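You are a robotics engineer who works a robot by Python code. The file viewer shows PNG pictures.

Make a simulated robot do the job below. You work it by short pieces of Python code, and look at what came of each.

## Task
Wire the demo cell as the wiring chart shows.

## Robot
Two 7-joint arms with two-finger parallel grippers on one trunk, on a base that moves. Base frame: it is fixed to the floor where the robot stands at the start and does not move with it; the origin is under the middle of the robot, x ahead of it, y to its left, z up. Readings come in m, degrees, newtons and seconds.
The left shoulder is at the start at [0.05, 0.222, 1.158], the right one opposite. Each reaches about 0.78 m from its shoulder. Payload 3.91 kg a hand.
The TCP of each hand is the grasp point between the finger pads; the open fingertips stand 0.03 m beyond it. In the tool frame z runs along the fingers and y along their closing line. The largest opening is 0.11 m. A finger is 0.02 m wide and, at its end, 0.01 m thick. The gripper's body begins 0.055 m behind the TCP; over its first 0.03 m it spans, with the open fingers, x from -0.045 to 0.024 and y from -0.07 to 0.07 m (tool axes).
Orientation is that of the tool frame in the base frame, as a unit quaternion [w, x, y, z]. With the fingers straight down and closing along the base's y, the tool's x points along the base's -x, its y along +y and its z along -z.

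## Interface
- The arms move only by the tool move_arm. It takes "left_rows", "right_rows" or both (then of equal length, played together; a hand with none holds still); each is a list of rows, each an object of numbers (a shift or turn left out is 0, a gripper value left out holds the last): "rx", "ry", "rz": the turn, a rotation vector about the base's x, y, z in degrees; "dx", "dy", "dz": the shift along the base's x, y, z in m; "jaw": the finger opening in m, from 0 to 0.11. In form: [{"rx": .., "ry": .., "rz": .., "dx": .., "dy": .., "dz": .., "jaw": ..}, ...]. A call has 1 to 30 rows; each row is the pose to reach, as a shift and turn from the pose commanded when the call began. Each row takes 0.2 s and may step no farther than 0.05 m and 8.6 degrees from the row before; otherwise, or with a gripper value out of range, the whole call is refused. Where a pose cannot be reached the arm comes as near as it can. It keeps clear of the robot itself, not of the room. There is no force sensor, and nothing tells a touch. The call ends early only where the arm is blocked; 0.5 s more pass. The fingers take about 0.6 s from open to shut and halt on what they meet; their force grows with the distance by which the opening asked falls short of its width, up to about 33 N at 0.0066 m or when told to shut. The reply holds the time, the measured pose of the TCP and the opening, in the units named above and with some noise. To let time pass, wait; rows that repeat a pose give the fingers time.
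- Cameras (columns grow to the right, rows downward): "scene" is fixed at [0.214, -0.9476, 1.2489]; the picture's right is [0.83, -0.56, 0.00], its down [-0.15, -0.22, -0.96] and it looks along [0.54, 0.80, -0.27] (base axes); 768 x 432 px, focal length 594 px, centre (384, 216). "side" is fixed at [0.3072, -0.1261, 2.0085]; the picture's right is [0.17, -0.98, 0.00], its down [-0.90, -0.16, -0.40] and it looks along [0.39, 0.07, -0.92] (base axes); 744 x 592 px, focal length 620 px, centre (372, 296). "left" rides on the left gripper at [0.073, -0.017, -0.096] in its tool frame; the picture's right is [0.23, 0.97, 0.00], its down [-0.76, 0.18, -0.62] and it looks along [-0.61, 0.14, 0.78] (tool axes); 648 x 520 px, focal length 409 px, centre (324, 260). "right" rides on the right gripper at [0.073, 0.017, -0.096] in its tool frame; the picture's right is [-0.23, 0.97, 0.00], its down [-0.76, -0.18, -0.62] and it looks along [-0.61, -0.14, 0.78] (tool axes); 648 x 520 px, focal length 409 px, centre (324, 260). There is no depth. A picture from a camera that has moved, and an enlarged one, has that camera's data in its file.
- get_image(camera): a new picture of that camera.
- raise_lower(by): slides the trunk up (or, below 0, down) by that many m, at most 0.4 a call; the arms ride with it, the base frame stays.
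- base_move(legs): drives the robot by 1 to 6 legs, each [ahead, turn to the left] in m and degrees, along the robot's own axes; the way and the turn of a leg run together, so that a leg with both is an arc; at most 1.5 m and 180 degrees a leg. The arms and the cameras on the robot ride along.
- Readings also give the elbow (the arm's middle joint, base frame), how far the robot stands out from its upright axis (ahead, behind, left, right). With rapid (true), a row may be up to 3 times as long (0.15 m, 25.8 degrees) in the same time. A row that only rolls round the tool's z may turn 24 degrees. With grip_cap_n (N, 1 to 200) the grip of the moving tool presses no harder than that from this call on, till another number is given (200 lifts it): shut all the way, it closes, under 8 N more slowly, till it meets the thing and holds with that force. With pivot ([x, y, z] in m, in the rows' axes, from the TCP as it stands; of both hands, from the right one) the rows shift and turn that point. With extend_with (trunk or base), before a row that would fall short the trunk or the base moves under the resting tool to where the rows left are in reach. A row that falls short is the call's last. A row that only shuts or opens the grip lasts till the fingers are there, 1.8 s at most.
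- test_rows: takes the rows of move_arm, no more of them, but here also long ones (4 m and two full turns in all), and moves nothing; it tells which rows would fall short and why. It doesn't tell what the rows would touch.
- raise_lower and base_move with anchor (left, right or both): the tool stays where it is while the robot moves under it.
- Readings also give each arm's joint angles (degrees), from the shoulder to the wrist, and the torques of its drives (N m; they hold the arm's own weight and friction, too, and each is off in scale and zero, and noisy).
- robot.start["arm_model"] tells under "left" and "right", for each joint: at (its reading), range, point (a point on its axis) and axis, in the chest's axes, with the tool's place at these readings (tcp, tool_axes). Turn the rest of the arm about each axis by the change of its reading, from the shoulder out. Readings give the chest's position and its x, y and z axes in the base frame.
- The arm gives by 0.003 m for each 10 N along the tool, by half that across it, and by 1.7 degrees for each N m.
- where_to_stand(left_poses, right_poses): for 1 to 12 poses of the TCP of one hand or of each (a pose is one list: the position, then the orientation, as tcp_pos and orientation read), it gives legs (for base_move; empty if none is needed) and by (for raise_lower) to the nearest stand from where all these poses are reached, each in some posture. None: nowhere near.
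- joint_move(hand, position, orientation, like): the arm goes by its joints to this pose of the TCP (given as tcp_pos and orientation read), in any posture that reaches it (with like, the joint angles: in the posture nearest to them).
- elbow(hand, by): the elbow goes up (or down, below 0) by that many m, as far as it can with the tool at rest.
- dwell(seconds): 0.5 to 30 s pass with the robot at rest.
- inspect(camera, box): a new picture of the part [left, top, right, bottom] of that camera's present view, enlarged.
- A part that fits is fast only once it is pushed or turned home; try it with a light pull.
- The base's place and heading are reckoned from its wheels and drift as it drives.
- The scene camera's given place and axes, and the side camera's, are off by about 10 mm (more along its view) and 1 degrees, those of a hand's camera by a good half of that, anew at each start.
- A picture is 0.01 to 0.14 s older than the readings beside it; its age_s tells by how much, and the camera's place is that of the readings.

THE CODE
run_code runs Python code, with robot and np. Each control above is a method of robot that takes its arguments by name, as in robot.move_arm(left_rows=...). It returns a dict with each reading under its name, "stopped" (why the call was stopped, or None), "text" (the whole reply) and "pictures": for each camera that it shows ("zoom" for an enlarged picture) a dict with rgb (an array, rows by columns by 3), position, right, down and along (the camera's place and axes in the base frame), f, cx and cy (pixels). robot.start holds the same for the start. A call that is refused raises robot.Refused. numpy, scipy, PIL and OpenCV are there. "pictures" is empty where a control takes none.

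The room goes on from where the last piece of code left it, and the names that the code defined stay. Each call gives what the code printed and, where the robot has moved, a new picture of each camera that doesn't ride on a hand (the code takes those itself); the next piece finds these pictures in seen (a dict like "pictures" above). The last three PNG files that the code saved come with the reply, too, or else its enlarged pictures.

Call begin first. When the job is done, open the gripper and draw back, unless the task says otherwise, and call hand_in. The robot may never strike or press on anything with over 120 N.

Request:
begin()

```text
The code runs in /workdir/runs/start0.
time: 0.0
left_tcp_pos: [0.2641, 0.0923, 1.2322]
left_orientation: [0.001, 0.001, 1.0, 0.0]
left_finger_gap: 0.1102
left_joint angles: [119.6, 29.5, -65.2, 111.4, -48.3, 112.8, -83.4]
left_joint torques: [8.49, -0.68, 3.75, -2.19, 0.11, 0.15, 0.0]
left_elbow: [0.2813, 0.3557, 1.2967]
right_tcp_pos: [0.2902, -0.1781, 1.1458]
right_orientation: [0.0, 0.0, 1.0, 0.0]
right_finger_gap: 0.1101
right_joint angles: [99.8, 48.5, -59.7, 125.8, -60.3, 115.2, -94.1]
right_joint torques: [9.03, 0.1, 3.94, -1.98, -0.1, 0.14, 0.06]
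right_elbow: [0.253, -0.436, 1.2053]
trunk travel left (down, up): [-0.4, 0.082]
robot x, y, heading: [0.001, 0.0024, 0.1]
stands out: [0.344, 0.293, 0.42, 0.503]
chest position: [0.0005, 0.0005, 1.1583]
chest axes: [[1.0, 0.0, 0.0], [0.0, 1.0, 0.0], [0.0, 0.0, 1.0]]
at 0 s; pictures: scene, side
```

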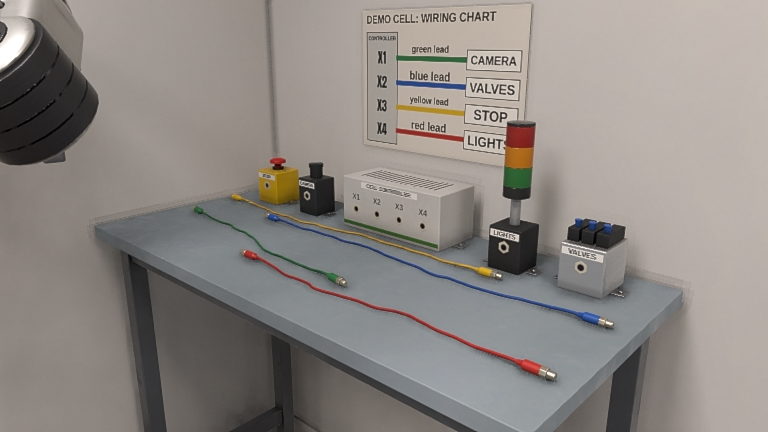

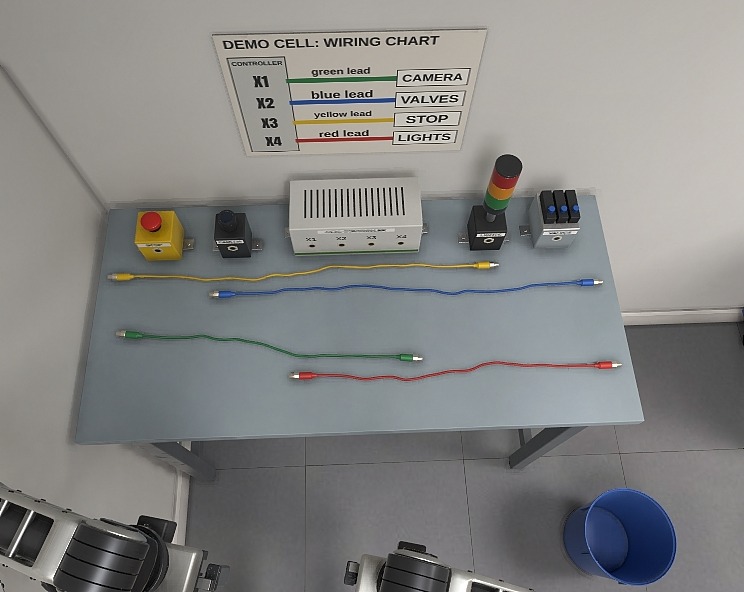

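```python
import json
print(robot.start.keys())
for k,v in robot.start.items():
    if k!='pictures': print(k, v)
for k,p in robot.start['pictures'].items():
    print(k,{a:b for a,b in p.items() if a!='rgb'})
from PIL import Image
def save(p,name):
    Image.fromarray(p['rgb']).save(name)
r=robot.inspect(camera='scene',box=[240,130,490,270]); save(r['pictures']['zoom'],'a.png')
r=robot.inspect(camera='scene',box=[460,200,660,390]); save(r['pictures']['zoom'],'b.png')
r=robot.inspect(camera='side',box=[90,190,290,350]); save(r['pictures']['zoom'],'c.png')
print({a:b for a,b in r['pictures']['zoom'].items() if a!='rgb'}, r['pictures']['zoom']['rgb'].shape)
```

```text
dict_keys(['stopped', 'text', 'time', 'left_tcp_pos', 'left_orientation', 'left_finger_gap', 'left_joint angles', 'left_joint torques', 'left_elbow', 'right_tcp_pos', 'right_orientation', 'right_finger_gap', 'right_joint angles', 'right_joint torques', 'right_elbow', 'trunk travel left (down, up)', 'robot x, y, heading', 'stands out', 'chest position', 'chest axes', 'pictures', 'arm_model'])
stopped None
text time: 0.0
left_tcp_pos: [0.2641, 0.0923, 1.2322]
left_orientation: [0.001, 0.001, 1.0, 0.0]
left_finger_gap: 0.1102
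left_joint angles: [119.6, 29.5, -65.2, 111.4, -48.3, 112.8, -83.4]
left_joint torques: [8.49, -0.68, 3.75, -2.19, 0.11, 0.15, 0.0]
left_elbow: [0.2813, 0.3557, 1.2967]
right_tcp_pos: [0.2902, -0.1781, 1.1458]
right_orientation: [0.0, 0.0, 1.0, 0.0]
right_finger_gap: 0.1101
right_joint angles: [99.8, 48.5, -59.7, 125.8, -60.3, 115.2, -94.1]
right_joint torques: [9.03, 0.1, 3.94, -1.98, -0.1, 0.14, 0.06]
right_elbow: [0.253, -0.436, 1.2053]
trunk travel left (down, up): [-0.4, 0.082]
robot x, y, heading: [0.001, 0.0024, 0.1]
stands out: [0.344, 0.293, 0.42, 0.503]
chest position: [0.0005, 0.0005, 1.1583]
chest axes: [[1.0, 0.0, 0.0], [0.0, 1.0, 0.0], [0.0, 0.0, 1.0]]
time 0.0
left_tcp_pos [0.2641, 0.0923, 1.2322]
left_orientation [0.001, 0.001, 1.0, 0.0]
left_finger_gap 0.1102
left_joint angles [119.6, 29.5, -65.2, 111.4, -48.3, 112.8, -83.4]
left_joint torques [8.49, -0.68, 3.75, -2.19, 0.11, 0.15, 0.0]
left_elbow [0.2813, 0.3557, 1.2967]
right_tcp_pos [0.2902, -0.1781, 1.1458]
right_orientation [0.0, 0.0, 1.0, 0.0]
right_finger_gap 0.1101
right_joint angles [99.8, 48.5, -59.7, 125.8, -60.3, 115.2, -94.1]
right_joint torques [9.03, 0.1, 3.94, -1.98, -0.1, 0.14, 0.06]
right_elbow [0.253, -0.436, 1.2053]
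trunk travel left (down, up) [-0.4, 0.082]
robot x, y, heading [0.001, 0.0024, 0.1]
stands out [0.344, 0.293, 0.42, 0.503]
chest position [0.0005, 0.0005, 1.1583]
chest axes [[1.0, 0.0, 0.0], [0.0, 1.0, 0.0], [0.0, 0.0, 1.0]]
arm_model {'left': {'at': [119.57, 29.45, -65.19, 111.39, -48.32, 112.83, -83.39], 'range': [[-66.0, 170.0], [-23.0, 147.0], [-147.0, 147.0], [2.0, 144.0], [-164.0, 164.0], [-115.0, 115.0], [-172.0, 172.0]], 'point': [[0.05, 0.1578, 0.0], [0.05, 0.2222, 0.0], [0.1176, 0.2661, 0.0384], [0.279, 0.3528, 0.1396], [0.2845, 0.2718, 0.1876], [0.2635, 0.0926, 0.2637], [0.2635, 0.0926, 0.2087]], 'axis': [[0.0, -1.0, 0.0], [-0.4935, 0.0, 0.8698], [-0.7573, -0.4917, -0.4297], [0.6274, -0.3654, -0.6877], [0.1075, 0.9153, -0.3882], [0.9932, -0.1162, 0.001], [-0.0009, 0.0003, 1.0]], 'slides': [False, False, False, False, False, False, False], 'tcp': [0.2637, 0.0925, 0.0737], 'tool_axes': [[-1.0, 0.0011, -0.0009], [0.0011, 1.0, -0.0003], [0.0009, -0.0003, -1.0]]}, 'right': {'at': [99.84, 48.54, -59.66, 125.8, -60.27, 115.16, -94.08], 'range': [[-66.0, 170.0], [-23.0, 147.0], [-147.0, 147.0], [2.0, 144.0], [-164.0, 164.0], [-115.0, 115.0], [-172.0, 172.0]], 'point': [[0.05, -0.1578, 0.0], [0.05, -0.2222, 0.0], [0.1082, -0.2891, 0.0101], [0.2552, -0.4338, 0.0458], [0.2782, -0.3562, 0.0942], [0.2909, -0.1796, 0.1778], [0.2909, -0.1795, 0.1228]], 'axis': [[0.0, -1.0, 0.0], [0.1709, 0.0, -0.9853], [0.6524, -0.7494, 0.1132], [-0.5205, -0.3345, 0.7856], [0.0651, 0.9018, 0.4271], [-0.9974, 0.0716, 0.0009], [-0.0007, 0.0022, -1.0]], 'slides': [False, False, False, False, False, False, False], 'tcp': [0.2908, -0.1792, -0.0122], 'tool_axes': [[-1.0, 0.0005, 0.0008], [0.0005, 1.0, 0.0022], [-0.0007, 0.0022, -1.0]]}}
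scene {'position': array([ 0.214 , -0.9476,  1.2489]), 'right': array([ 0.8254, -0.5646,  0.    ]), 'down': array([-0.1513, -0.2212, -0.9634]), 'along': array([ 0.544 ,  0.7952, -0.268 ]), 'f': 593.5, 'cx': 384.0, 'cy': 216.0, 'age_s': 0.077}
right {'position': array([ 0.2176, -0.1621,  1.2422]), 'right': array([0.2269, 0.9739, 0.0019]), 'down': array([ 0.762 , -0.1787,  0.6224]), 'along': array([ 0.6065, -0.1398, -0.7827]), 'f': 409.0, 'cx': 324.0, 'cy': 260.0, 'age_s': 0.052}
left {'position': array([0.1907, 0.0758, 1.3277]), 'right': array([-2.267e-01,  9.740e-01,  2.000e-04]), 'down': array([0.7617, 0.1771, 0.6233]), 'along': array([ 0.607 ,  0.1415, -0.782 ]), 'f': 409.0, 'cx': 324.0, 'cy': 260.0, 'age_s': 0.023}
side {'position': array([ 0.3072, -0.1261,  2.0085]), 'right': array([ 0.1731, -0.9849,  0.    ]), 'down': array([-0.9036, -0.1588, -0.3979]), 'along': array([ 0.3919,  0.0689, -0.9174]), 'f': 620.2, 'cx': 372.0, 'cy': 296.0, 'age_s': 0.077}
{'position': array([ 0.3072, -0.1261,  2.0085]), 'right': array([ 0.1731, -0.9849,  0.    ]), 'down': array([-0.9036, -0.1588, -0.3979]), 'along': array([ 0.3919,  0.0689, -0.9174]), 'f': 2294.7, 'cx': 1045.4, 'cy': 392.2, 'age_s': 0.077} (592, 744, 3)
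at 0 s; pictures: a.png, b.png, c.png
```

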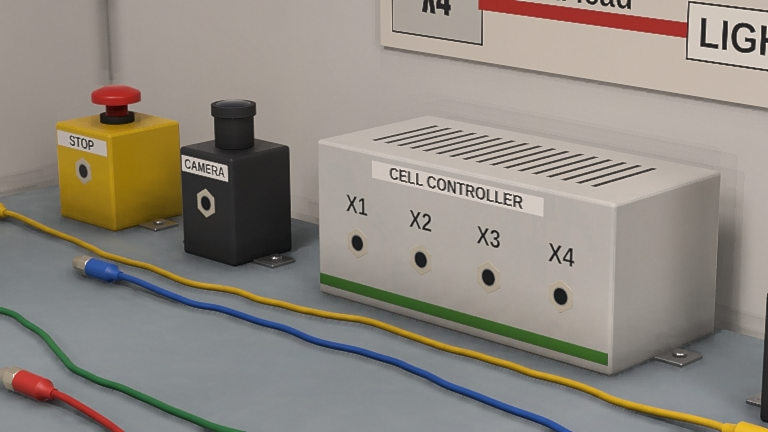

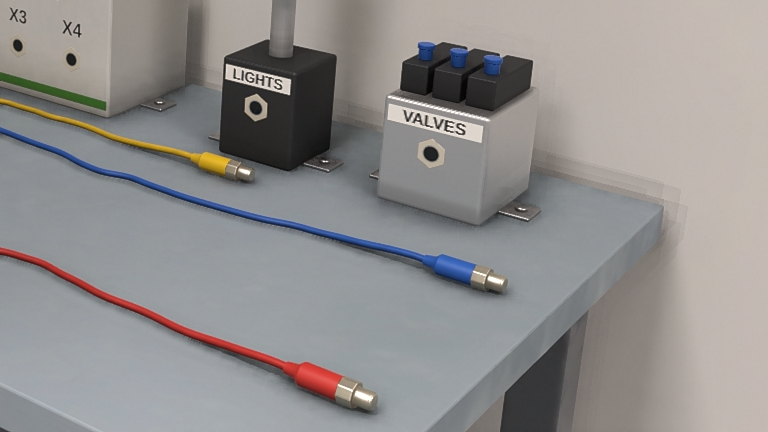

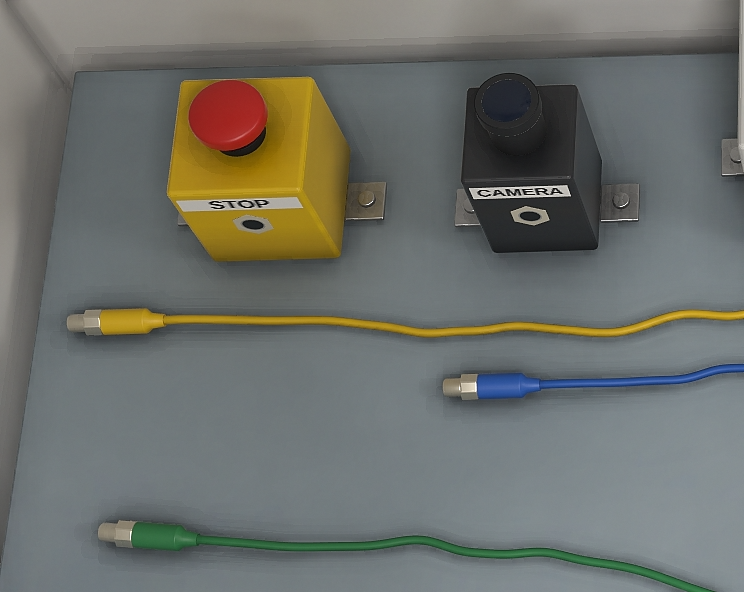

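```python
def ray(p,u,v):
    d=p['along']+p['right']*(u-p['cx'])/p['f']+p['down']*(v-p['cy'])/p['f']
    return np.array(p['position']),d/np.linalg.norm(d)
def tri(*obs):
    A=np.zeros((3,3));b=np.zeros(3);rs=[]
    for p,u,v in obs:
        o,d=ray(p,u,v);M=np.eye(3)-np.outer(d,d);A+=M;b+=M@o;rs.append((o,M))
    x=np.linalg.solve(A,b)
    return x,[round(float(np.linalg.norm(M@(x-o))),4) for o,M in rs]
def onz(p,u,v,z):
    o,d=ray(p,u,v);return o+d*(z-o[2])/d[2]
def proj(p,X):
    d=np.array(X)-p['position'];z=d@p['along']
    return np.array([p['cx']+p['f']*(d@p['right'])/z,p['cy']+p['f']*(d@p['down'])/z])
np.set_printoptions(precision=4,suppress=True,linewidth=150)
S=robot.start['pictures']['scene'];D=robot.start['pictures']['side']
pts={'STOP':((267,186),(158,250)),'CAM':((307,196),(233,248)),'X1':((356,209),(312,245)),'X2':((377,214),(342,244)),'X3':((399,220),(372,243)),'X4':((422,226),(401,243)),'LIGHTS':((504,247),(488,240)),'VALVES':((581,268),(558,238)),
'redR':((556,377),(621,365)),'blueR':((613,325),(603,282)),'yelR':((502,277),(499,265)),'greenR':((347,284),(423,358)),'redL':((241,252),(290,376)),'blueL':((266,215),(210,295)),'yelL':((231,196),(108,277)),'greenL':((194,208),(117,334)),
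'tabBR':((683,288),(596,196)),'tabFL':((95,226),(76,442))}
for k,(a,b) in pts.items(): print(k,*tri((S,*a),(D,*b)))
r=robot.inspect(camera='side',box=[440,170,640,330]); save(r['pictures']['zoom'],'a.png')
r=robot.inspect(camera='side',box=[270,170,470,330]); save(r['pictures']['zoom'],'b.png')
r=robot.inspect(camera='side',box=[200,20,500,170]); save(r['pictures']['zoom'],'c.png')
```

```text
STOP [0.7852 0.3852 0.9315] [0.0061, 0.0061]
CAM [0.8183 0.2422 0.9297] [0.0036, 0.0036]
X1 [0.8551 0.0915 0.9259] [0.0021, 0.0021]
X2 [0.8688 0.0334 0.9255] [0.001, 0.001]
X3 [ 0.8824 -0.0246  0.924 ] [0.0007, 0.0007]
X4 [ 0.8944 -0.0817  0.9229] [0.0008, 0.0008]
LIGHTS [ 0.9373 -0.2535  0.9179] [0.0043, 0.0043]
VALVES [ 0.9676 -0.392   0.9153] [0.0044, 0.0044]
redR [ 0.7394 -0.5374  0.8691] [0.0052, 0.0052]
blueR [ 0.9067 -0.4971  0.8752] [0.0052, 0.0052]
yelR [ 0.9047 -0.2851  0.88  ] [0.0034, 0.0034]
greenR [ 0.6798 -0.159   0.8783] [0.0003, 0.0003]
redL [0.5959 0.0826 0.883 ] [0.0046, 0.0046]
blueL [0.7282 0.2724 0.8914] [0.0032, 0.0032]
yelL [0.7269 0.4815 0.8947] [0.0058, 0.0058]
greenL [0.6156 0.4252 0.8919] [0.0062, 0.0062]
tabBR [ 1.1115 -0.4792  0.8757] [0.008, 0.008]
tabFL [0.4049 0.4345 0.8806] [0.01, 0.01]
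at 0 s; pictures: a.png, b.png, c.png
```

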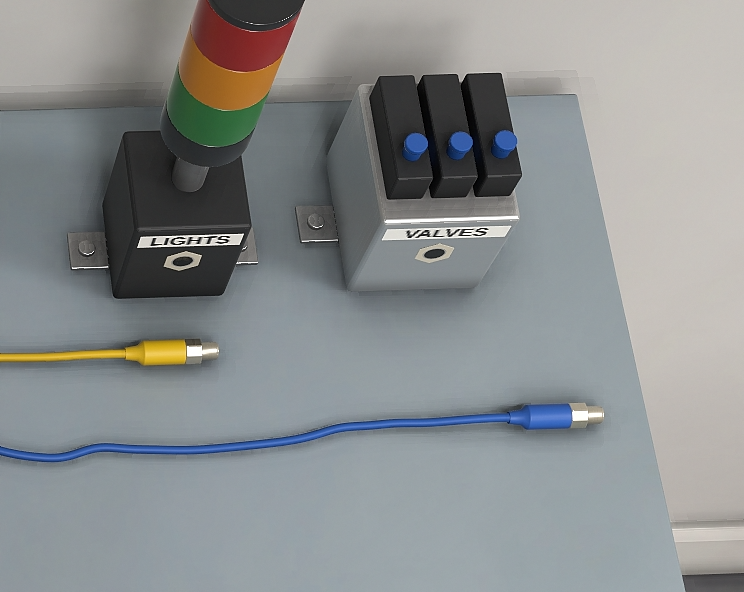

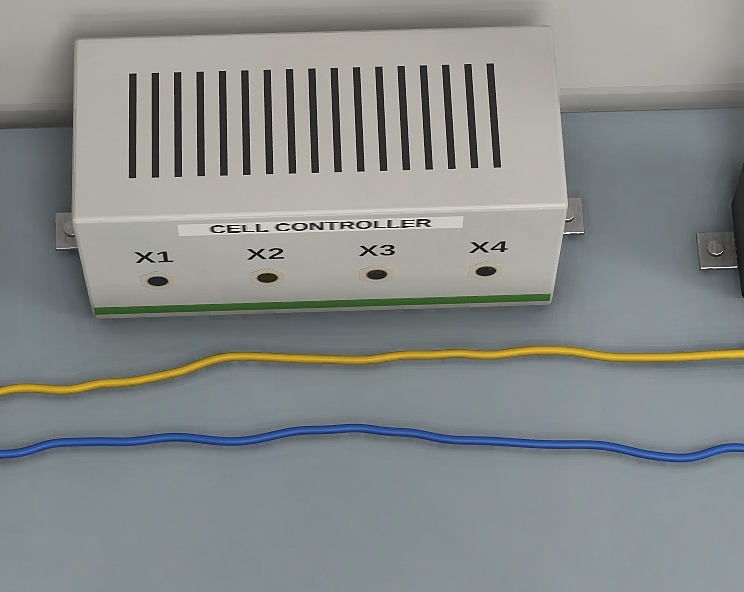

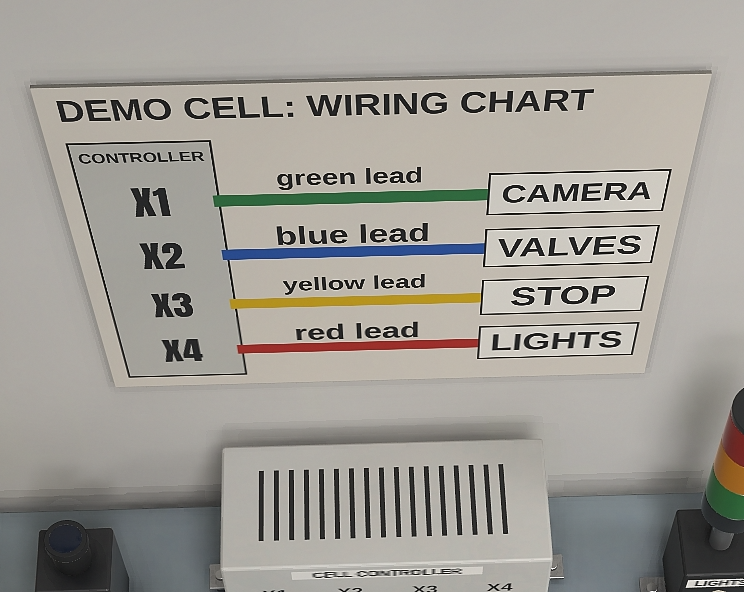

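```python
for c in ['left','right']:
    r=robot.get_image(camera=c); save(r['pictures'][c],c+'.png')
print(onz(D,185,480,0),onz(D,180,550,0),onz(D,620,535,0.3),onz(D,607,545,0),onz(D,517,466,0),onz(D,205,478,0))
print(onz(D,76,442,.875),onz(D,644,421,.875),onz(D,596,196,.875),onz(D,109,209,.875))
```

```text
[0.4461 0.4922 0.    ] [0.2482 0.4479 0.    ] [ 0.4874 -0.7422  0.3   ] [ 0.4838 -0.8124  0.    ] [ 0.6686 -0.527   0.    ] [0.4628 0.4323 0.    ]
[0.4155 0.4362 0.875 ] [ 0.6318 -0.575   0.875 ] [ 1.1044 -0.4731  0.875 ] [0.893  0.5433 0.875 ]
at 0 s; pictures: left.png, right.png
```

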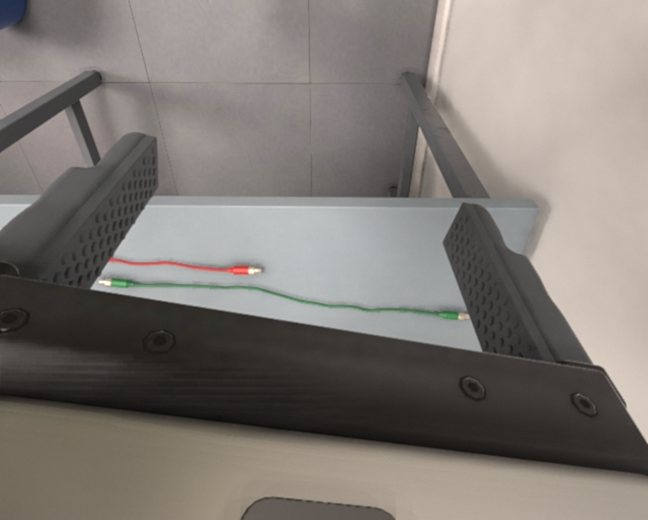

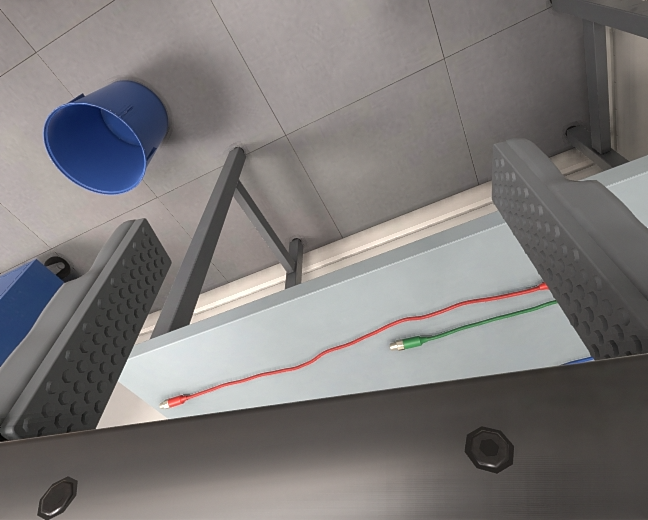

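```python
r=robot.base_move(legs=[[0.15,-33]])
print(r['text'])
for c in ['left','right']:
    r=robot.get_image(camera=c); save(r['pictures'][c],c+'.png')
```

```text
time: 2.1
left_tcp_pos: [0.4153, -0.1004, 1.2303]
left_orientation: [0.001, 0.271, 0.963, -0.001]
left_finger_gap: 0.1102
left_joint angles: [119.5, 29.5, -65.2, 111.4, -48.4, 112.8, -83.4]
left_joint torques: [7.99, -0.15, 4.0, -2.01, 0.05, 0.08, 0.03]
left_elbow: [0.5635, 0.1144, 1.2961]
right_tcp_pos: [0.2972, -0.3467, 1.1463]
right_orientation: [0.001, 0.271, 0.963, 0.001]
right_finger_gap: 0.1101
right_joint angles: [99.8, 48.5, -59.7, 125.8, -60.3, 115.1, -94.1]
right_joint torques: [9.19, 0.12, 4.0, -2.18, -0.07, 0.22, 0.08]
right_elbow: [0.1346, -0.5449, 1.2021]
trunk travel left (down, up): [-0.4, 0.082]
robot x, y, heading: [0.1444, -0.0439, -31.1]
stands out: [0.344, 0.293, 0.42, 0.502]
chest position: [0.1416, -0.0415, 1.1582]
chest axes: [[0.8534, -0.5212, 0.0003], [0.5212, 0.8534, -0.0004], [-0.0001, 0.0005, 1.0]]
at 2 s; pictures: scene, side, left.png, right.png
```

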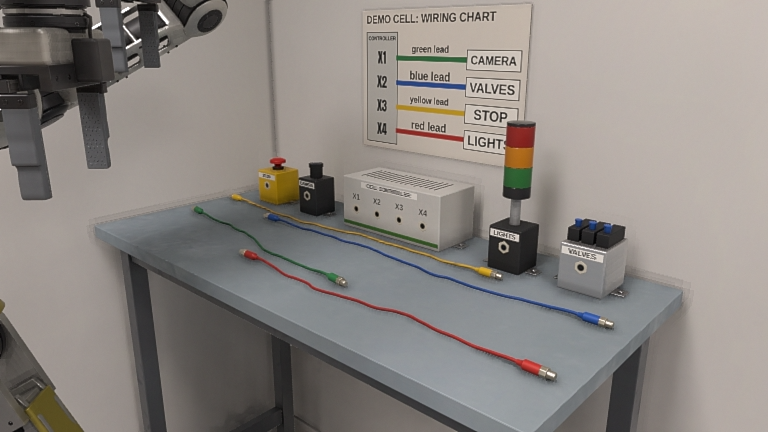

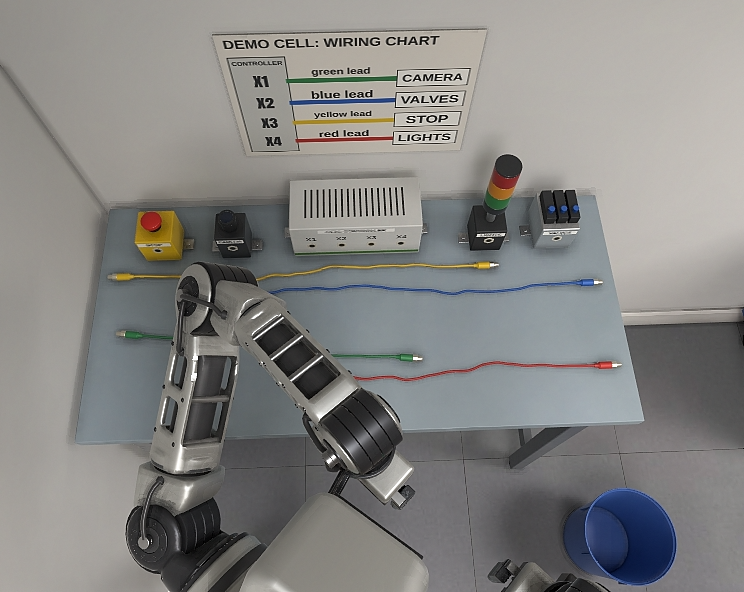

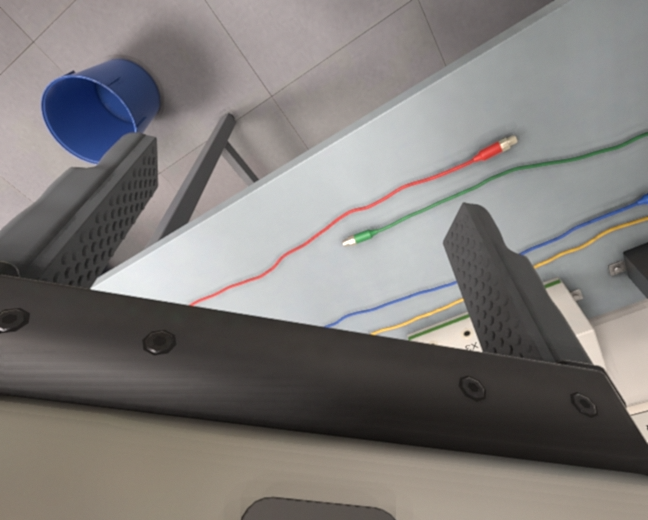

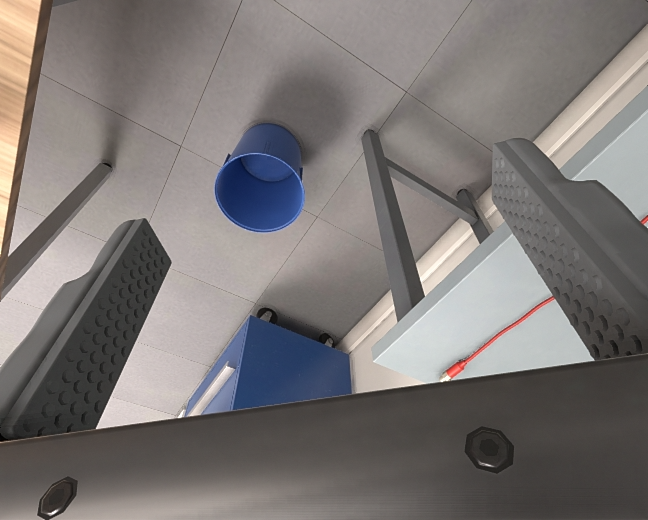

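```python
p=r['pictures']['right']
print('foot',onz(p,107,165,0))
for z in (0.7,0.8,0.9): print(z,onz(p,48,0,z),onz(p,0,290,z))
print('bin',onz(p,260,192,0.3),onz(p,268,150,0))
print('table foot',onz(p,370,135,0))
# knee: intersect scene rays with the robot's sagittal plane
h=np.radians(-31.4);f=np.array([np.cos(h),np.sin(h),0]);l=np.array([-np.sin(h),np.cos(h),0]);c0=np.array([.1416,-.0415,0])
for uv in [(0,300),(55,387),(85,430)]:
    o,d=ray(S,*uv)
    for off in (-0.1,0,0.1):
        t=(off-(o-c0)@l)/(d@l);X=o+t*d;print(uv,off,(X-c0)@f,X[2])
r=robot.inspect(camera='scene',box=[0,240,340,432]); save(r['pictures']['zoom'],'a.png')
```

```text
foot [ 0.1683 -1.2123  0.    ]
0.7 [ 0.0681 -0.5545  0.7   ] [ 0.1927 -1.058   0.7   ]
0.8 [ 0.1005 -0.5064  0.8   ] [ 0.2022 -0.917   0.8   ]
0.9 [ 0.1329 -0.4583  0.9   ] [ 0.2116 -0.776   0.9   ]
bin [ 0.5018 -0.7783  0.3   ] [ 0.5042 -0.7976  0.    ]
table foot [ 0.6954 -0.5332  0.    ]
(0, 300) -0.1 0.13695560398383444 0.9805510425914965
(0, 300) 0 0.07451420235745863 0.9383366553154269
(0, 300) 0.1 0.012072800731082953 0.8961222680393571
(55, 387) -0.1 0.1807895698779094 0.8693793365807139
(55, 387) 0 0.12524375685365982 0.8096763572228929
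(55, 387) 0.1 0.06969794382941025 0.7499733778650719
(85, 430) -0.1 0.20733952729588512 0.8102579985755396
(85, 430) 0 0.1559703289133664 0.7412545505930891
(85, 430) 0.1 0.10460113053084767 0.6722511026106386
at 2 s; pictures: a.png
```

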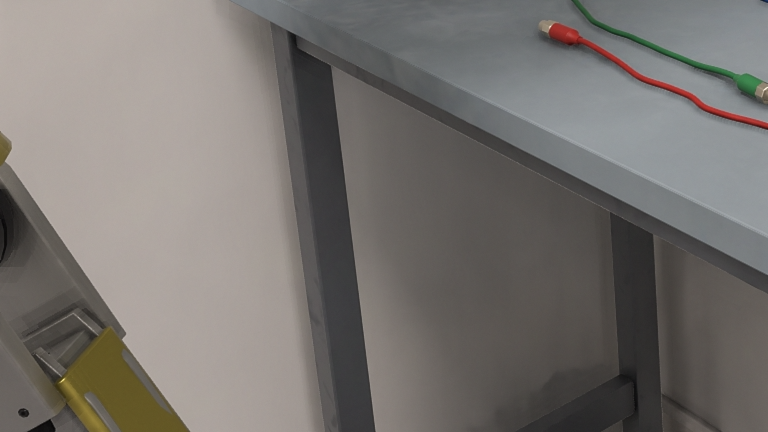

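```python
from scipy.spatial.transform import Rotation as Rot
def rollrows(a,n): return [{'rz':a*(i+1)/n} for i in range(n)]
r=robot.move_arm(right_rows=rollrows(-100,5)); print(r['stopped'],r['right_joint angles'])
p1=robot.get_image(camera='right')['pictures']['right'];save(p1,'a.png')
r=robot.move_arm(right_rows=rollrows(-100,5)); print(r['stopped'],r['right_joint angles'])
p2=robot.get_image(camera='right')['pictures']['right'];save(p2,'b.png')
r=robot.move_arm(right_rows=rollrows(200,10)); print(r['stopped'],r['right_joint angles'])
print(r['text'])
```

```text
None [122.9, 53.0, -86.0, 126.0, -55.9, 101.8, -2.3]
None [135.2, 52.5, -100.0, 125.7, -52.7, 95.8, 92.8]
None [112.0, 52.1, -73.8, 125.9, -58.0, 107.4, -99.4]
time: 7.5
left_tcp_pos: [0.4158, -0.1004, 1.2317]
left_orientation: [0.0, 0.271, 0.963, 0.0]
left_finger_gap: 0.1102
left_joint angles: [119.4, 29.5, -65.2, 111.5, -48.4, 112.8, -83.4]
left_joint torques: [8.76, -1.11, 3.99, -2.29, 0.11, 0.14, 0.02]
left_elbow: [0.5654, 0.1117, 1.297]
right_tcp_pos: [0.2976, -0.3462, 1.1449]
right_orientation: [0.002, 0.267, 0.964, 0.003]
right_finger_gap: 0.1101
right_joint angles: [112.0, 52.1, -73.8, 125.9, -58.0, 107.4, -99.4]
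right_joint torques: [8.21, -1.03, 3.84, -2.73, -0.07, 0.26, 0.08]
right_elbow: [0.1067, -0.5437, 1.2398]
right joints allow a turn about the tool's z of: [300.0, -70.0]
trunk travel left (down, up): [-0.4, 0.082]
robot x, y, heading: [0.1447, -0.0441, -31.1]
stands out: [0.344, 0.293, 0.42, 0.51]
chest position: [0.143, -0.0418, 1.1584]
chest axes: [[0.8532, -0.5216, 0.0], [0.5216, 0.8532, 0.0], [0.0, 0.0, 1.0]]
at 7 s; pictures: scene, side, a.png, b.png
```

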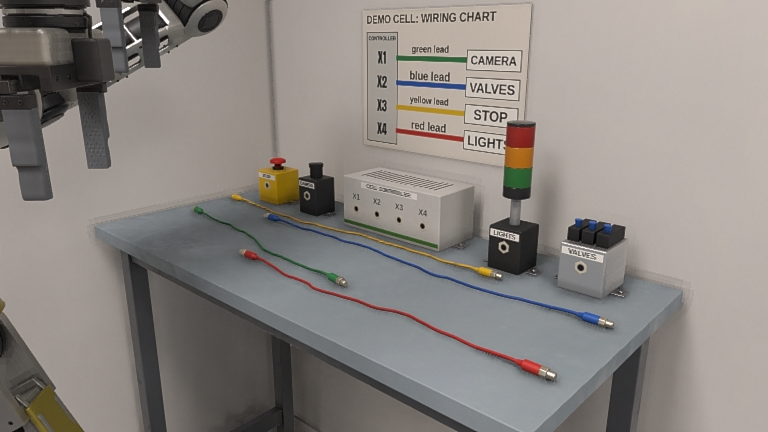

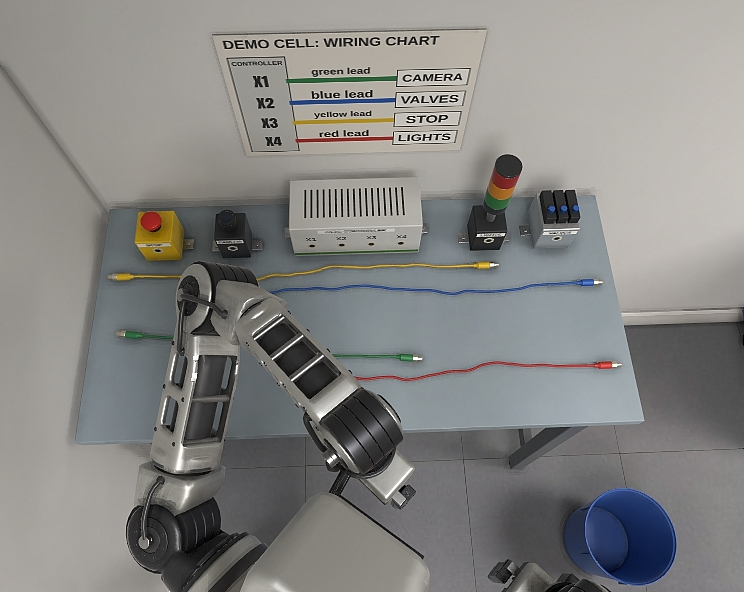

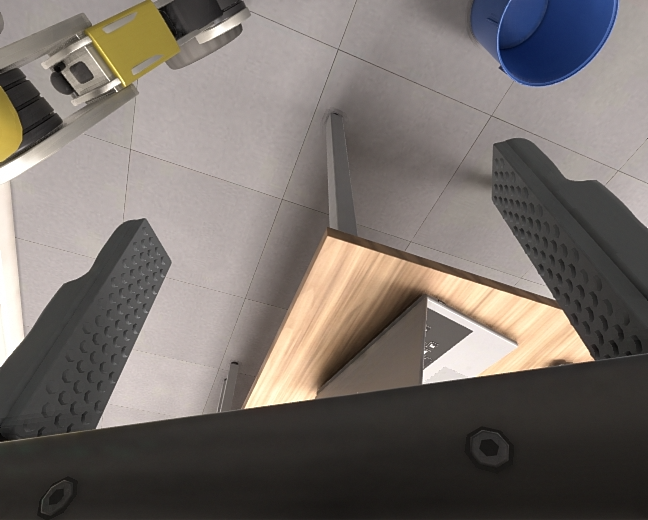

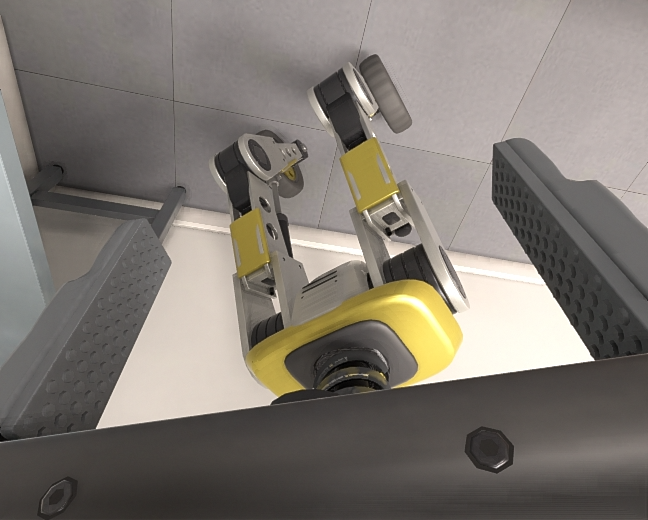

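```python
TH=np.radians(13.2)
def ab(X,th=None):
    th=TH if th is None else th
    X=np.asarray(X);return np.stack([X[...,0]*np.cos(th)+X[...,1]*np.sin(th),-X[...,0]*np.sin(th)+X[...,1]*np.cos(th),X[...,2]],-1)
print('foot',ab(onz(p1,335,115,0)))
for z in (.7,.75,.8): print(z,ab(onz(p1,328,230,z)),ab(onz(p1,245,405,z)),ab(onz(p1,555,300,z)))
print('table foot',ab(onz(p2,180,190,0)),'wall',ab(onz(p2,330,232,0)))
print('wheels',onz(p2,385,95,0.1),onz(p2,285,170,0.1))
```

```text
foot [-0.1013 -0.572   0.    ]
0.7 [-0.0607 -0.5228  0.7   ] [-0.5922 -0.5296  0.7   ] [-0.0499 -0.9706  0.7   ]
0.75 [-0.0295 -0.5093  0.75  ] [-0.5121 -0.5155  0.75  ] [-0.0196 -0.9159  0.75  ]
0.8 [ 0.0017 -0.4959  0.8   ] [-0.4319 -0.5014  0.8   ] [ 0.0106 -0.8612  0.8   ]
table foot [ 0.5617  0.2913 -0.    ] wall [0.0225 0.3537 0.    ]
wheels [ 0.0338 -0.1795  0.1   ] [0.1957 0.1409 0.1   ]
at 7 s; pictures: none, as the robot has not moved
```

```python
r=robot.base_move(legs=[[0,-33],[0.125,0],[0,77]])
print(r['text']); print(ab(r['chest position']))
```

```text
time: 13.5
left_tcp_pos: [0.4367, -0.0063, 1.2323]
left_orientation: [0.001, -0.102, 0.995, 0.001]
left_finger_gap: 0.1102
left_joint angles: [119.4, 29.6, -65.1, 111.6, -48.4, 112.8, -83.4]
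left_joint torques: [8.39, -0.81, 3.82, -2.17, 0.09, 0.13, 0.0]
left_elbow: [0.4019, 0.2529, 1.2982]
right_tcp_pos: [0.5193, -0.2655, 1.1462]
right_orientation: [-0.001, -0.103, 0.995, 0.0]
right_finger_gap: 0.1101
right_joint angles: [112.1, 51.7, -73.9, 125.7, -57.9, 107.6, -98.8]
right_joint torques: [8.95, 0.37, 4.21, -2.09, -0.05, 0.2, 0.06]
right_elbow: [0.5148, -0.5373, 1.2401]
trunk travel left (down, up): [-0.401, 0.082]
robot x, y, heading: [0.1989, -0.1485, 11.9]
stands out: [0.344, 0.293, 0.42, 0.508]
chest position: [0.1981, -0.1498, 1.159]
chest axes: [[0.979, 0.2036, 0.0], [-0.2036, 0.979, -0.0001], [-0.0001, 0.0001, 1.0]]
[ 0.1587 -0.1911  1.159 ]
at 13 s; pictures: scene, side
```

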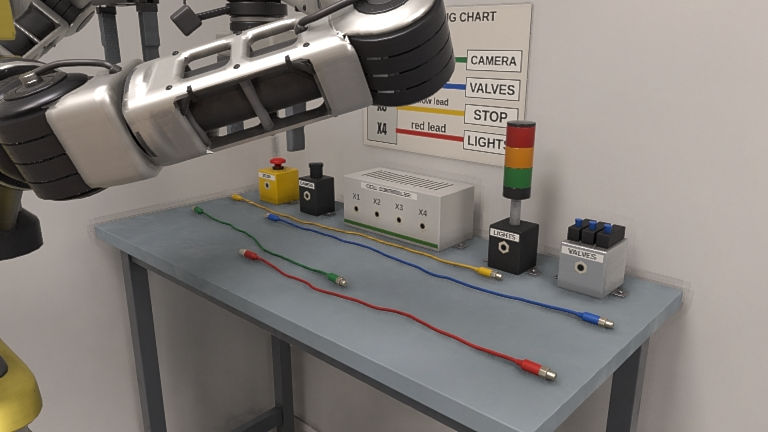

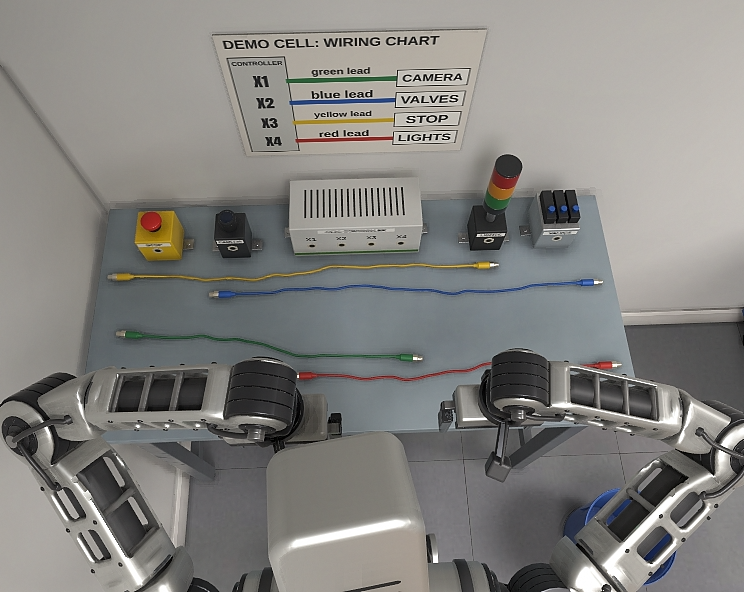

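```python
r=robot.move_arm(right_rows=rollrows(-180,9)); print(r['stopped'],r['right_joint angles'])
p3=robot.get_image(camera='right')['pictures']['right'];save(p3,'a.png')
r=robot.move_arm(right_rows=rollrows(-60,3)); print(r['stopped'],r['right_joint angles'])
p4=robot.get_image(camera='right')['pictures']['right'];save(p4,'b.png')
r=robot.move_arm(right_rows=rollrows(240,12)); print(r['stopped'],r['right_joint angles'])
for uv in [(42,400),(20,350),(44,235)]:
    o,d=ray(S,*uv)
    h=np.radians(11.9);f=np.array([np.cos(h),np.sin(h),0]);l=np.array([-np.sin(h),np.cos(h),0]);c0=np.array([.1981,-.1498,0])
    for off in (-0.15,0,0.15):
        t=(off-(o-c0)@l)/(d@l);X=o+t*d;print(uv,off,(X-c0)@f,X[2])
```

```text
None [135.2, 52.5, -100.0, 125.7, -52.6, 95.6, 72.8]
None [144.7, 50.7, -110.8, 125.8, -49.8, 90.7, 129.2]
None [114.7, 52.3, -76.8, 125.8, -57.3, 106.1, -100.2]
(42, 400) -0.15 -0.0017944080912458797 0.8984036165824021
(42, 400) 0 0.033025589800905614 0.8154698554645844
(42, 400) 0.15 0.06784558769305711 0.7325360943467667
(20, 350) -0.15 -0.01316781694053435 0.9605312968711679
(20, 350) 0 0.018961027441258792 0.8922980646022705
(20, 350) 0.15 0.05108987182305198 0.824064832333373
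(44, 235) -0.15 0.024636887832167033 1.0725075442656975
(44, 235) 0 0.06571100669633141 1.0307699102159211
(44, 235) 0.15 0.10678512556049591 0.9890322761661444
at 20 s; pictures: scene, side, a.png, b.png
```

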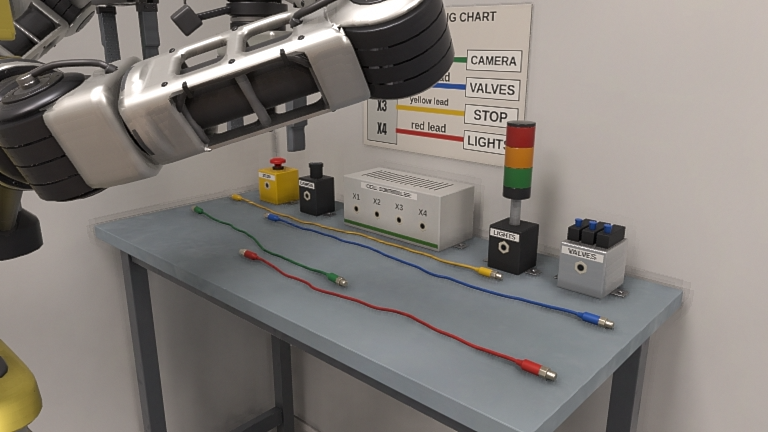

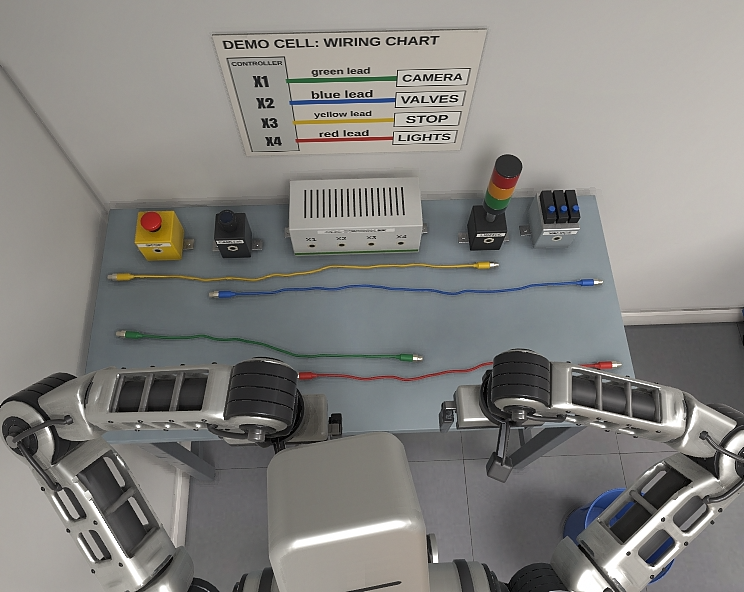

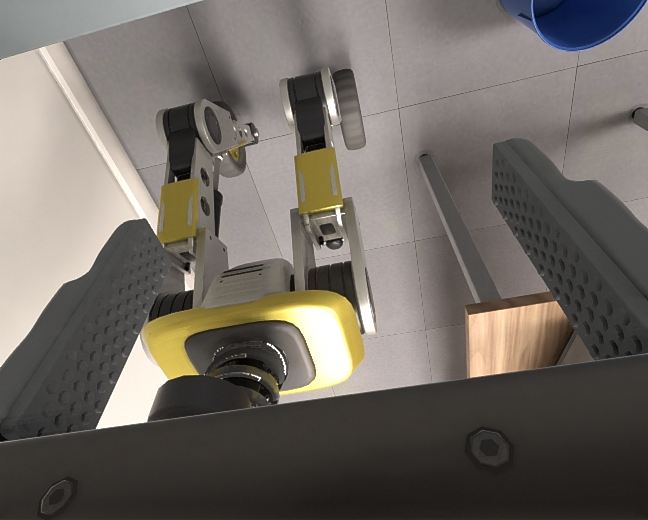

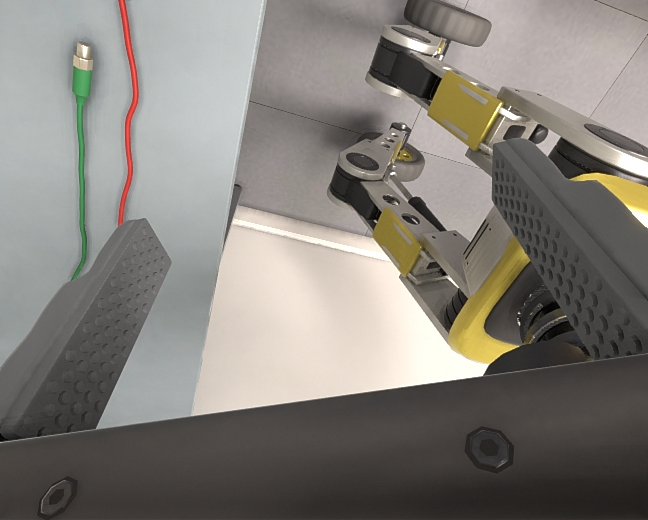

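```python
r=robot.base_move(legs=[[0.14,1.0]])
print(r['text']); print(ab(r['chest position']))
```

```text
time: 21.1
left_tcp_pos: [0.566, 0.0272, 1.2315]
left_orientation: [0.0, -0.112, 0.994, 0.0]
left_finger_gap: 0.1102
left_joint angles: [119.4, 29.5, -65.1, 111.5, -48.4, 112.9, -83.4]
left_joint torques: [8.68, -0.61, 3.87, -2.25, 0.08, 0.13, 0.01]
left_elbow: [0.52, 0.2839, 1.2997]
right_tcp_pos: [0.6537, -0.2326, 1.145]
right_orientation: [-0.002, -0.113, 0.994, 0.001]
right_finger_gap: 0.1101
right_joint angles: [114.7, 52.3, -76.8, 125.8, -57.3, 106.1, -100.0]
right_joint torques: [8.86, 0.04, 3.89, -2.29, -0.06, 0.17, 0.05]
right_elbow: [0.6492, -0.5075, 1.2415]
trunk travel left (down, up): [-0.4, 0.082]
robot x, y, heading: [0.3295, -0.1214, 13.0]
stands out: [0.344, 0.293, 0.42, 0.509]
chest position: [0.3295, -0.1228, 1.1582]
chest axes: [[0.9749, 0.2226, -0.0005], [-0.2226, 0.9749, 0.0], [0.0005, 0.0001, 1.0]]
[ 0.2928 -0.1948  1.1582]
at 21 s; pictures: scene, side
```

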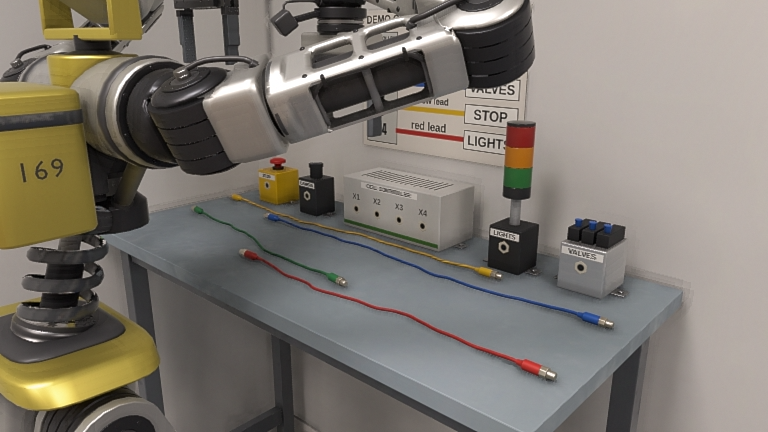

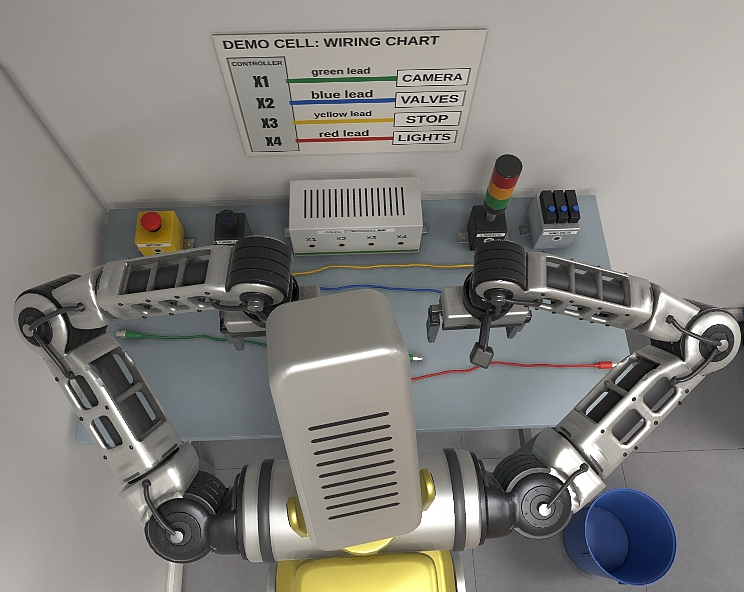

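```python
RT=Rot.from_euler('z',TH).as_matrix()   # table->base
def W(p): return RT@np.asarray(p,float)
def T(p): return RT.T@np.asarray(p,float)
def Rtool(yaw,tilt,roll=0):
    ps=np.radians(yaw);t=np.radians(tilt)
    z=np.array([np.sin(t)*np.cos(ps),np.sin(t)*np.sin(ps),-np.cos(t)]);y=np.array([-np.sin(ps),np.cos(ps),0]);x=np.cross(y,z)
    R=np.stack([x,y,z],1)
    if roll: R=Rot.from_rotvec(np.radians(roll)*np.array([np.cos(ps),np.sin(ps),0])).as_matrix()@R
    return R     # in table frame
def q2R(q): return Rot.from_quat([q[1],q[2],q[3],q[0]]).as_matrix()
def R2q(R):
    q=Rot.from_matrix(R).as_quat();return [q[3],q[0],q[1],q[2]]
g=robot.get_image(camera='right');print(g.keys());print(g['text'])
xs=[];
for i in range(8):
    g=robot.dwell(seconds=0.5);xs.append(list(g['right_tcp_pos'])+list(g['right_orientation'])+list(g['chest position'])+list(g['robot x, y, heading']))
xs=np.array(xs);print(xs)
```

```text
dict_keys(['stopped', 'text', 'taken', 'pictures'])
taken
[[ 0.6539 -0.2326  1.1452 -0.001  -0.113   0.994   0.001   0.3297 -0.1228  1.1582  0.3309 -0.1198 12.8   ]
 [ 0.6539 -0.2326  1.1452 -0.001  -0.113   0.994   0.001   0.3297 -0.1228  1.1582  0.3309 -0.1198 12.8   ]
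 [ 0.6539 -0.2326  1.1452 -0.001  -0.113   0.994   0.001   0.3297 -0.1228  1.1582  0.3309 -0.1198 12.8   ]
 [ 0.6539 -0.2326  1.1452 -0.001  -0.113   0.994   0.001   0.3297 -0.1228  1.1582  0.3309 -0.1198 12.8   ]
 [ 0.6539 -0.2326  1.1452 -0.001  -0.113   0.994   0.001   0.3297 -0.1228  1.1582  0.3309 -0.1198 12.8   ]
 [ 0.6539 -0.2326  1.1452 -0.001  -0.113   0.994   0.001   0.3297 -0.1228  1.1582  0.3309 -0.1198 12.8   ]
 [ 0.6539 -0.2326  1.1452 -0.001  -0.113   0.994   0.001   0.3297 -0.1228  1.1582  0.3309 -0.1198 12.8   ]
 [ 0.6539 -0.2326  1.1452 -0.001  -0.113   0.994   0.001   0.3297 -0.1228  1.1582  0.3309 -0.1198 12.8   ]]
at 25 s; pictures: scene, side
```

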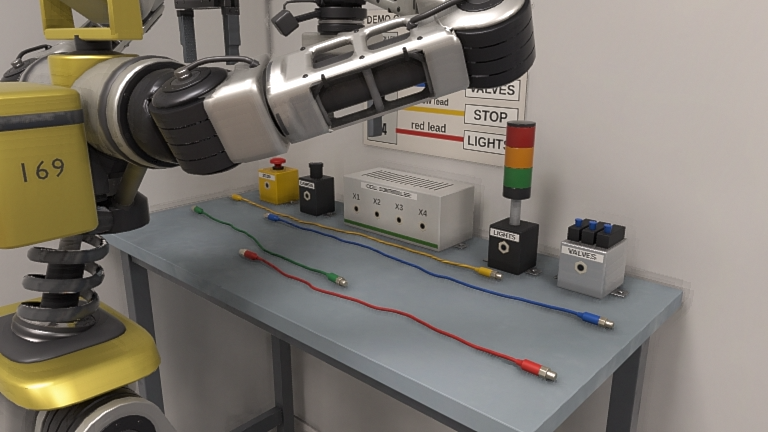

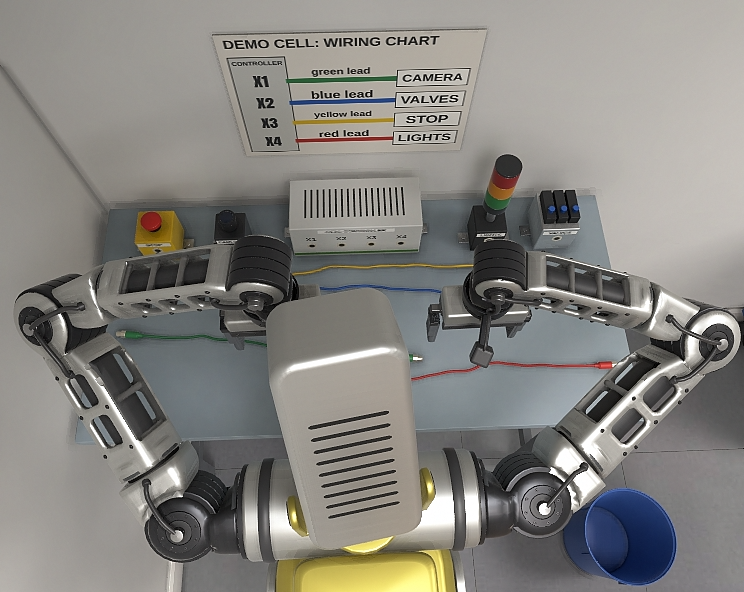

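```python
LAST=g
def meas(h,r=None):
    r=r or LAST
    return T(r[h+'_tcp_pos']),RT.T@q2R(r[h+'_orientation'])
CMD={h:meas(h) for h in ('left','right')}
def mkrows(h,wps,step=0.035,ang=6.5):
    # wps: list of (pos,R,jaw or None)
    p0,R0=CMD[h];rows=[];pp,Rp=p0,R0;poses=[]
    for p,R,jaw in wps:
        p=pp if p is None else np.asarray(p,float);R=Rp if R is None else R
        rv=Rot.from_matrix(R@Rp.T).as_rotvec()
        n=max(1,int(np.ceil(max(np.linalg.norm(p-pp)/step,np.degrees(np.linalg.norm(rv))/ang)-1e-6)))
        for i in range(1,n+1):
            pi=pp+(p-pp)*i/n;Ri=Rot.from_rotvec(rv*i/n).as_matrix()@Rp
            poses.append((pi,Ri,jaw))
        pp,Rp=p,R
    return poses
def torows(h,poses):
    p0,R0=CMD[h];rows=[]
    for pi,Ri,jaw in poses:
        d=W(pi-p0);rv=np.degrees(W(Rot.from_matrix(Ri@R0.T).as_rotvec()))
        row=dict(dx=float(d[0]),dy=float(d[1]),dz=float(d[2]),rx=float(rv[0]),ry=float(rv[1]),rz=float(rv[2]))
        if jaw is not None: row['jaw']=float(jaw)
        rows.append(row)
    return rows
def status(h):
    p,R=meas(h);pc,Rc=CMD[h]
    print(h,'pos',p,'err mm',np.round((p-pc)*1000,1),'rot err',np.round(np.degrees(Rot.from_matrix(R@Rc.T).as_rotvec()),2),'gap',LAST[h+'_finger_gap'],'elbow',np.round(T(LAST[h+'_elbow']),3),'j',LAST[h+'_joint angles'],'chest',np.round(T(LAST['chest position']),4))
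def path(h,wps,step=0.035,ang=6.5,quiet=False,**kw):
    global LAST
    poses=mkrows(h,wps,step,ang)
    while poses:
        ch,poses=poses[:30],poses[30:]
        r=robot.move_arm(**{h+'_rows':torows(h,ch)},**kw);LAST=r
        CMD[h]=(ch[-1][0],ch[-1][1])
        if r['stopped']:
            print('STOPPED',r['stopped']);print(r['text']);CMD[h]=meas(h);status(h);raise RuntimeError('stopped')
        p,R=meas(h)
        if np.linalg.norm(p-CMD[h][0])>0.012:
            print('FAR');print(r['text']);status(h);raise RuntimeError('far')
    if not quiet: status(h)
    return r
def go(h,p=None,R=None,jaw=None,**kw): return path(h,[(p,R,jaw)],**kw)
def rel(h,d,jaw=None,**kw): return go(h,CMD[h][0]+np.asarray(d,float),None,jaw,**kw)
def test(h,wps):
    poses=[(np.asarray(p,float),R,None) for p,R in wps]
    r=robot.test_rows(**{h+'_rows':torows(h,poses)});print(r['text'])
SHOTS=[]
def shot(h,name=None):
    p=robot.get_image(camera=h)['pictures'][h];p['hand']=h;p['meas']=meas(h);p['cmd']=CMD[h];p['read']={k:v for k,v in LAST.items() if k!='pictures'}
    SHOTS.append(p)
    if name: save(p,name)
    return p
test('right',[([0.70,-0.45,1.03],Rtool(0,25))])
test('left',[([0.70,0.05,1.03],Rtool(0,25))])
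go('right',[0.70,-0.45,1.03],Rtool(0,25));shot('right','a.png')
go('left',[0.70,0.05,1.03],Rtool(0,25));shot('left','b.png')
print(LAST['text'])
```

```text
every row is in reach
every row is in reach
right pos [ 0.6985 -0.4509  1.0299] err mm [-1.5 -0.9 -0.1] rot err [ 0.02  0.   -0.02] gap 0.1101 elbow [ 0.461 -0.689  1.168] j [94.9, 69.8, -85.2, 130.4, -104.4, 83.7, -119.1] chest [ 0.2929 -0.1948  1.1582]
left pos [0.7006 0.0493 1.0307] err mm [ 0.6 -0.7  0.7] rot err [ 0.04 -0.23 -0.25] gap 0.1102 elbow [0.47  0.299 1.18 ] j [99.5, 68.6, -90.5, 130.9, -104.3, 82.5, -116.6] chest [ 0.2928 -0.1949  1.1586]
time: 29.3
left_tcp_pos: [0.6708, 0.208, 1.0307]
left_orientation: [0.217, -0.11, 0.97, 0.025]
left_finger_gap: 0.1102
left_joint angles: [99.5, 68.6, -90.5, 130.9, -104.3, 82.5, -116.6]
left_joint torques: [7.44, -1.7, 5.25, 0.42, -0.35, -0.03, 0.08]
left_elbow: [0.389, 0.3981, 1.18]
right_tcp_pos: [0.7827, -0.2792, 1.0302]
right_orientation: [0.215, -0.112, 0.97, 0.025]
right_finger_gap: 0.1101
right_joint angles: [94.9, 69.7, -85.2, 130.4, -104.4, 83.7, -119.0]
right_joint torques: [8.46, 0.08, 4.99, -0.64, -0.42, 0.0, 0.1]
right_elbow: [0.6059, -0.5659, 1.1704]
left joints allow a turn about the tool's z of: [50.0, -290.0]
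trunk travel left (down, up): [-0.4, 0.082]
robot x, y, heading: [0.3309, -0.1198, 12.8]
stands out: [0.429, 0.293, 0.552, 0.556]
chest position: [0.3296, -0.1229, 1.1586]
chest axes: [[0.9749, 0.2226, 0.0001], [-0.2226, 0.9749, 0.0001], [-0.0001, -0.0001, 1.0]]
at 29 s; pictures: scene, side, a.png, b.png
```

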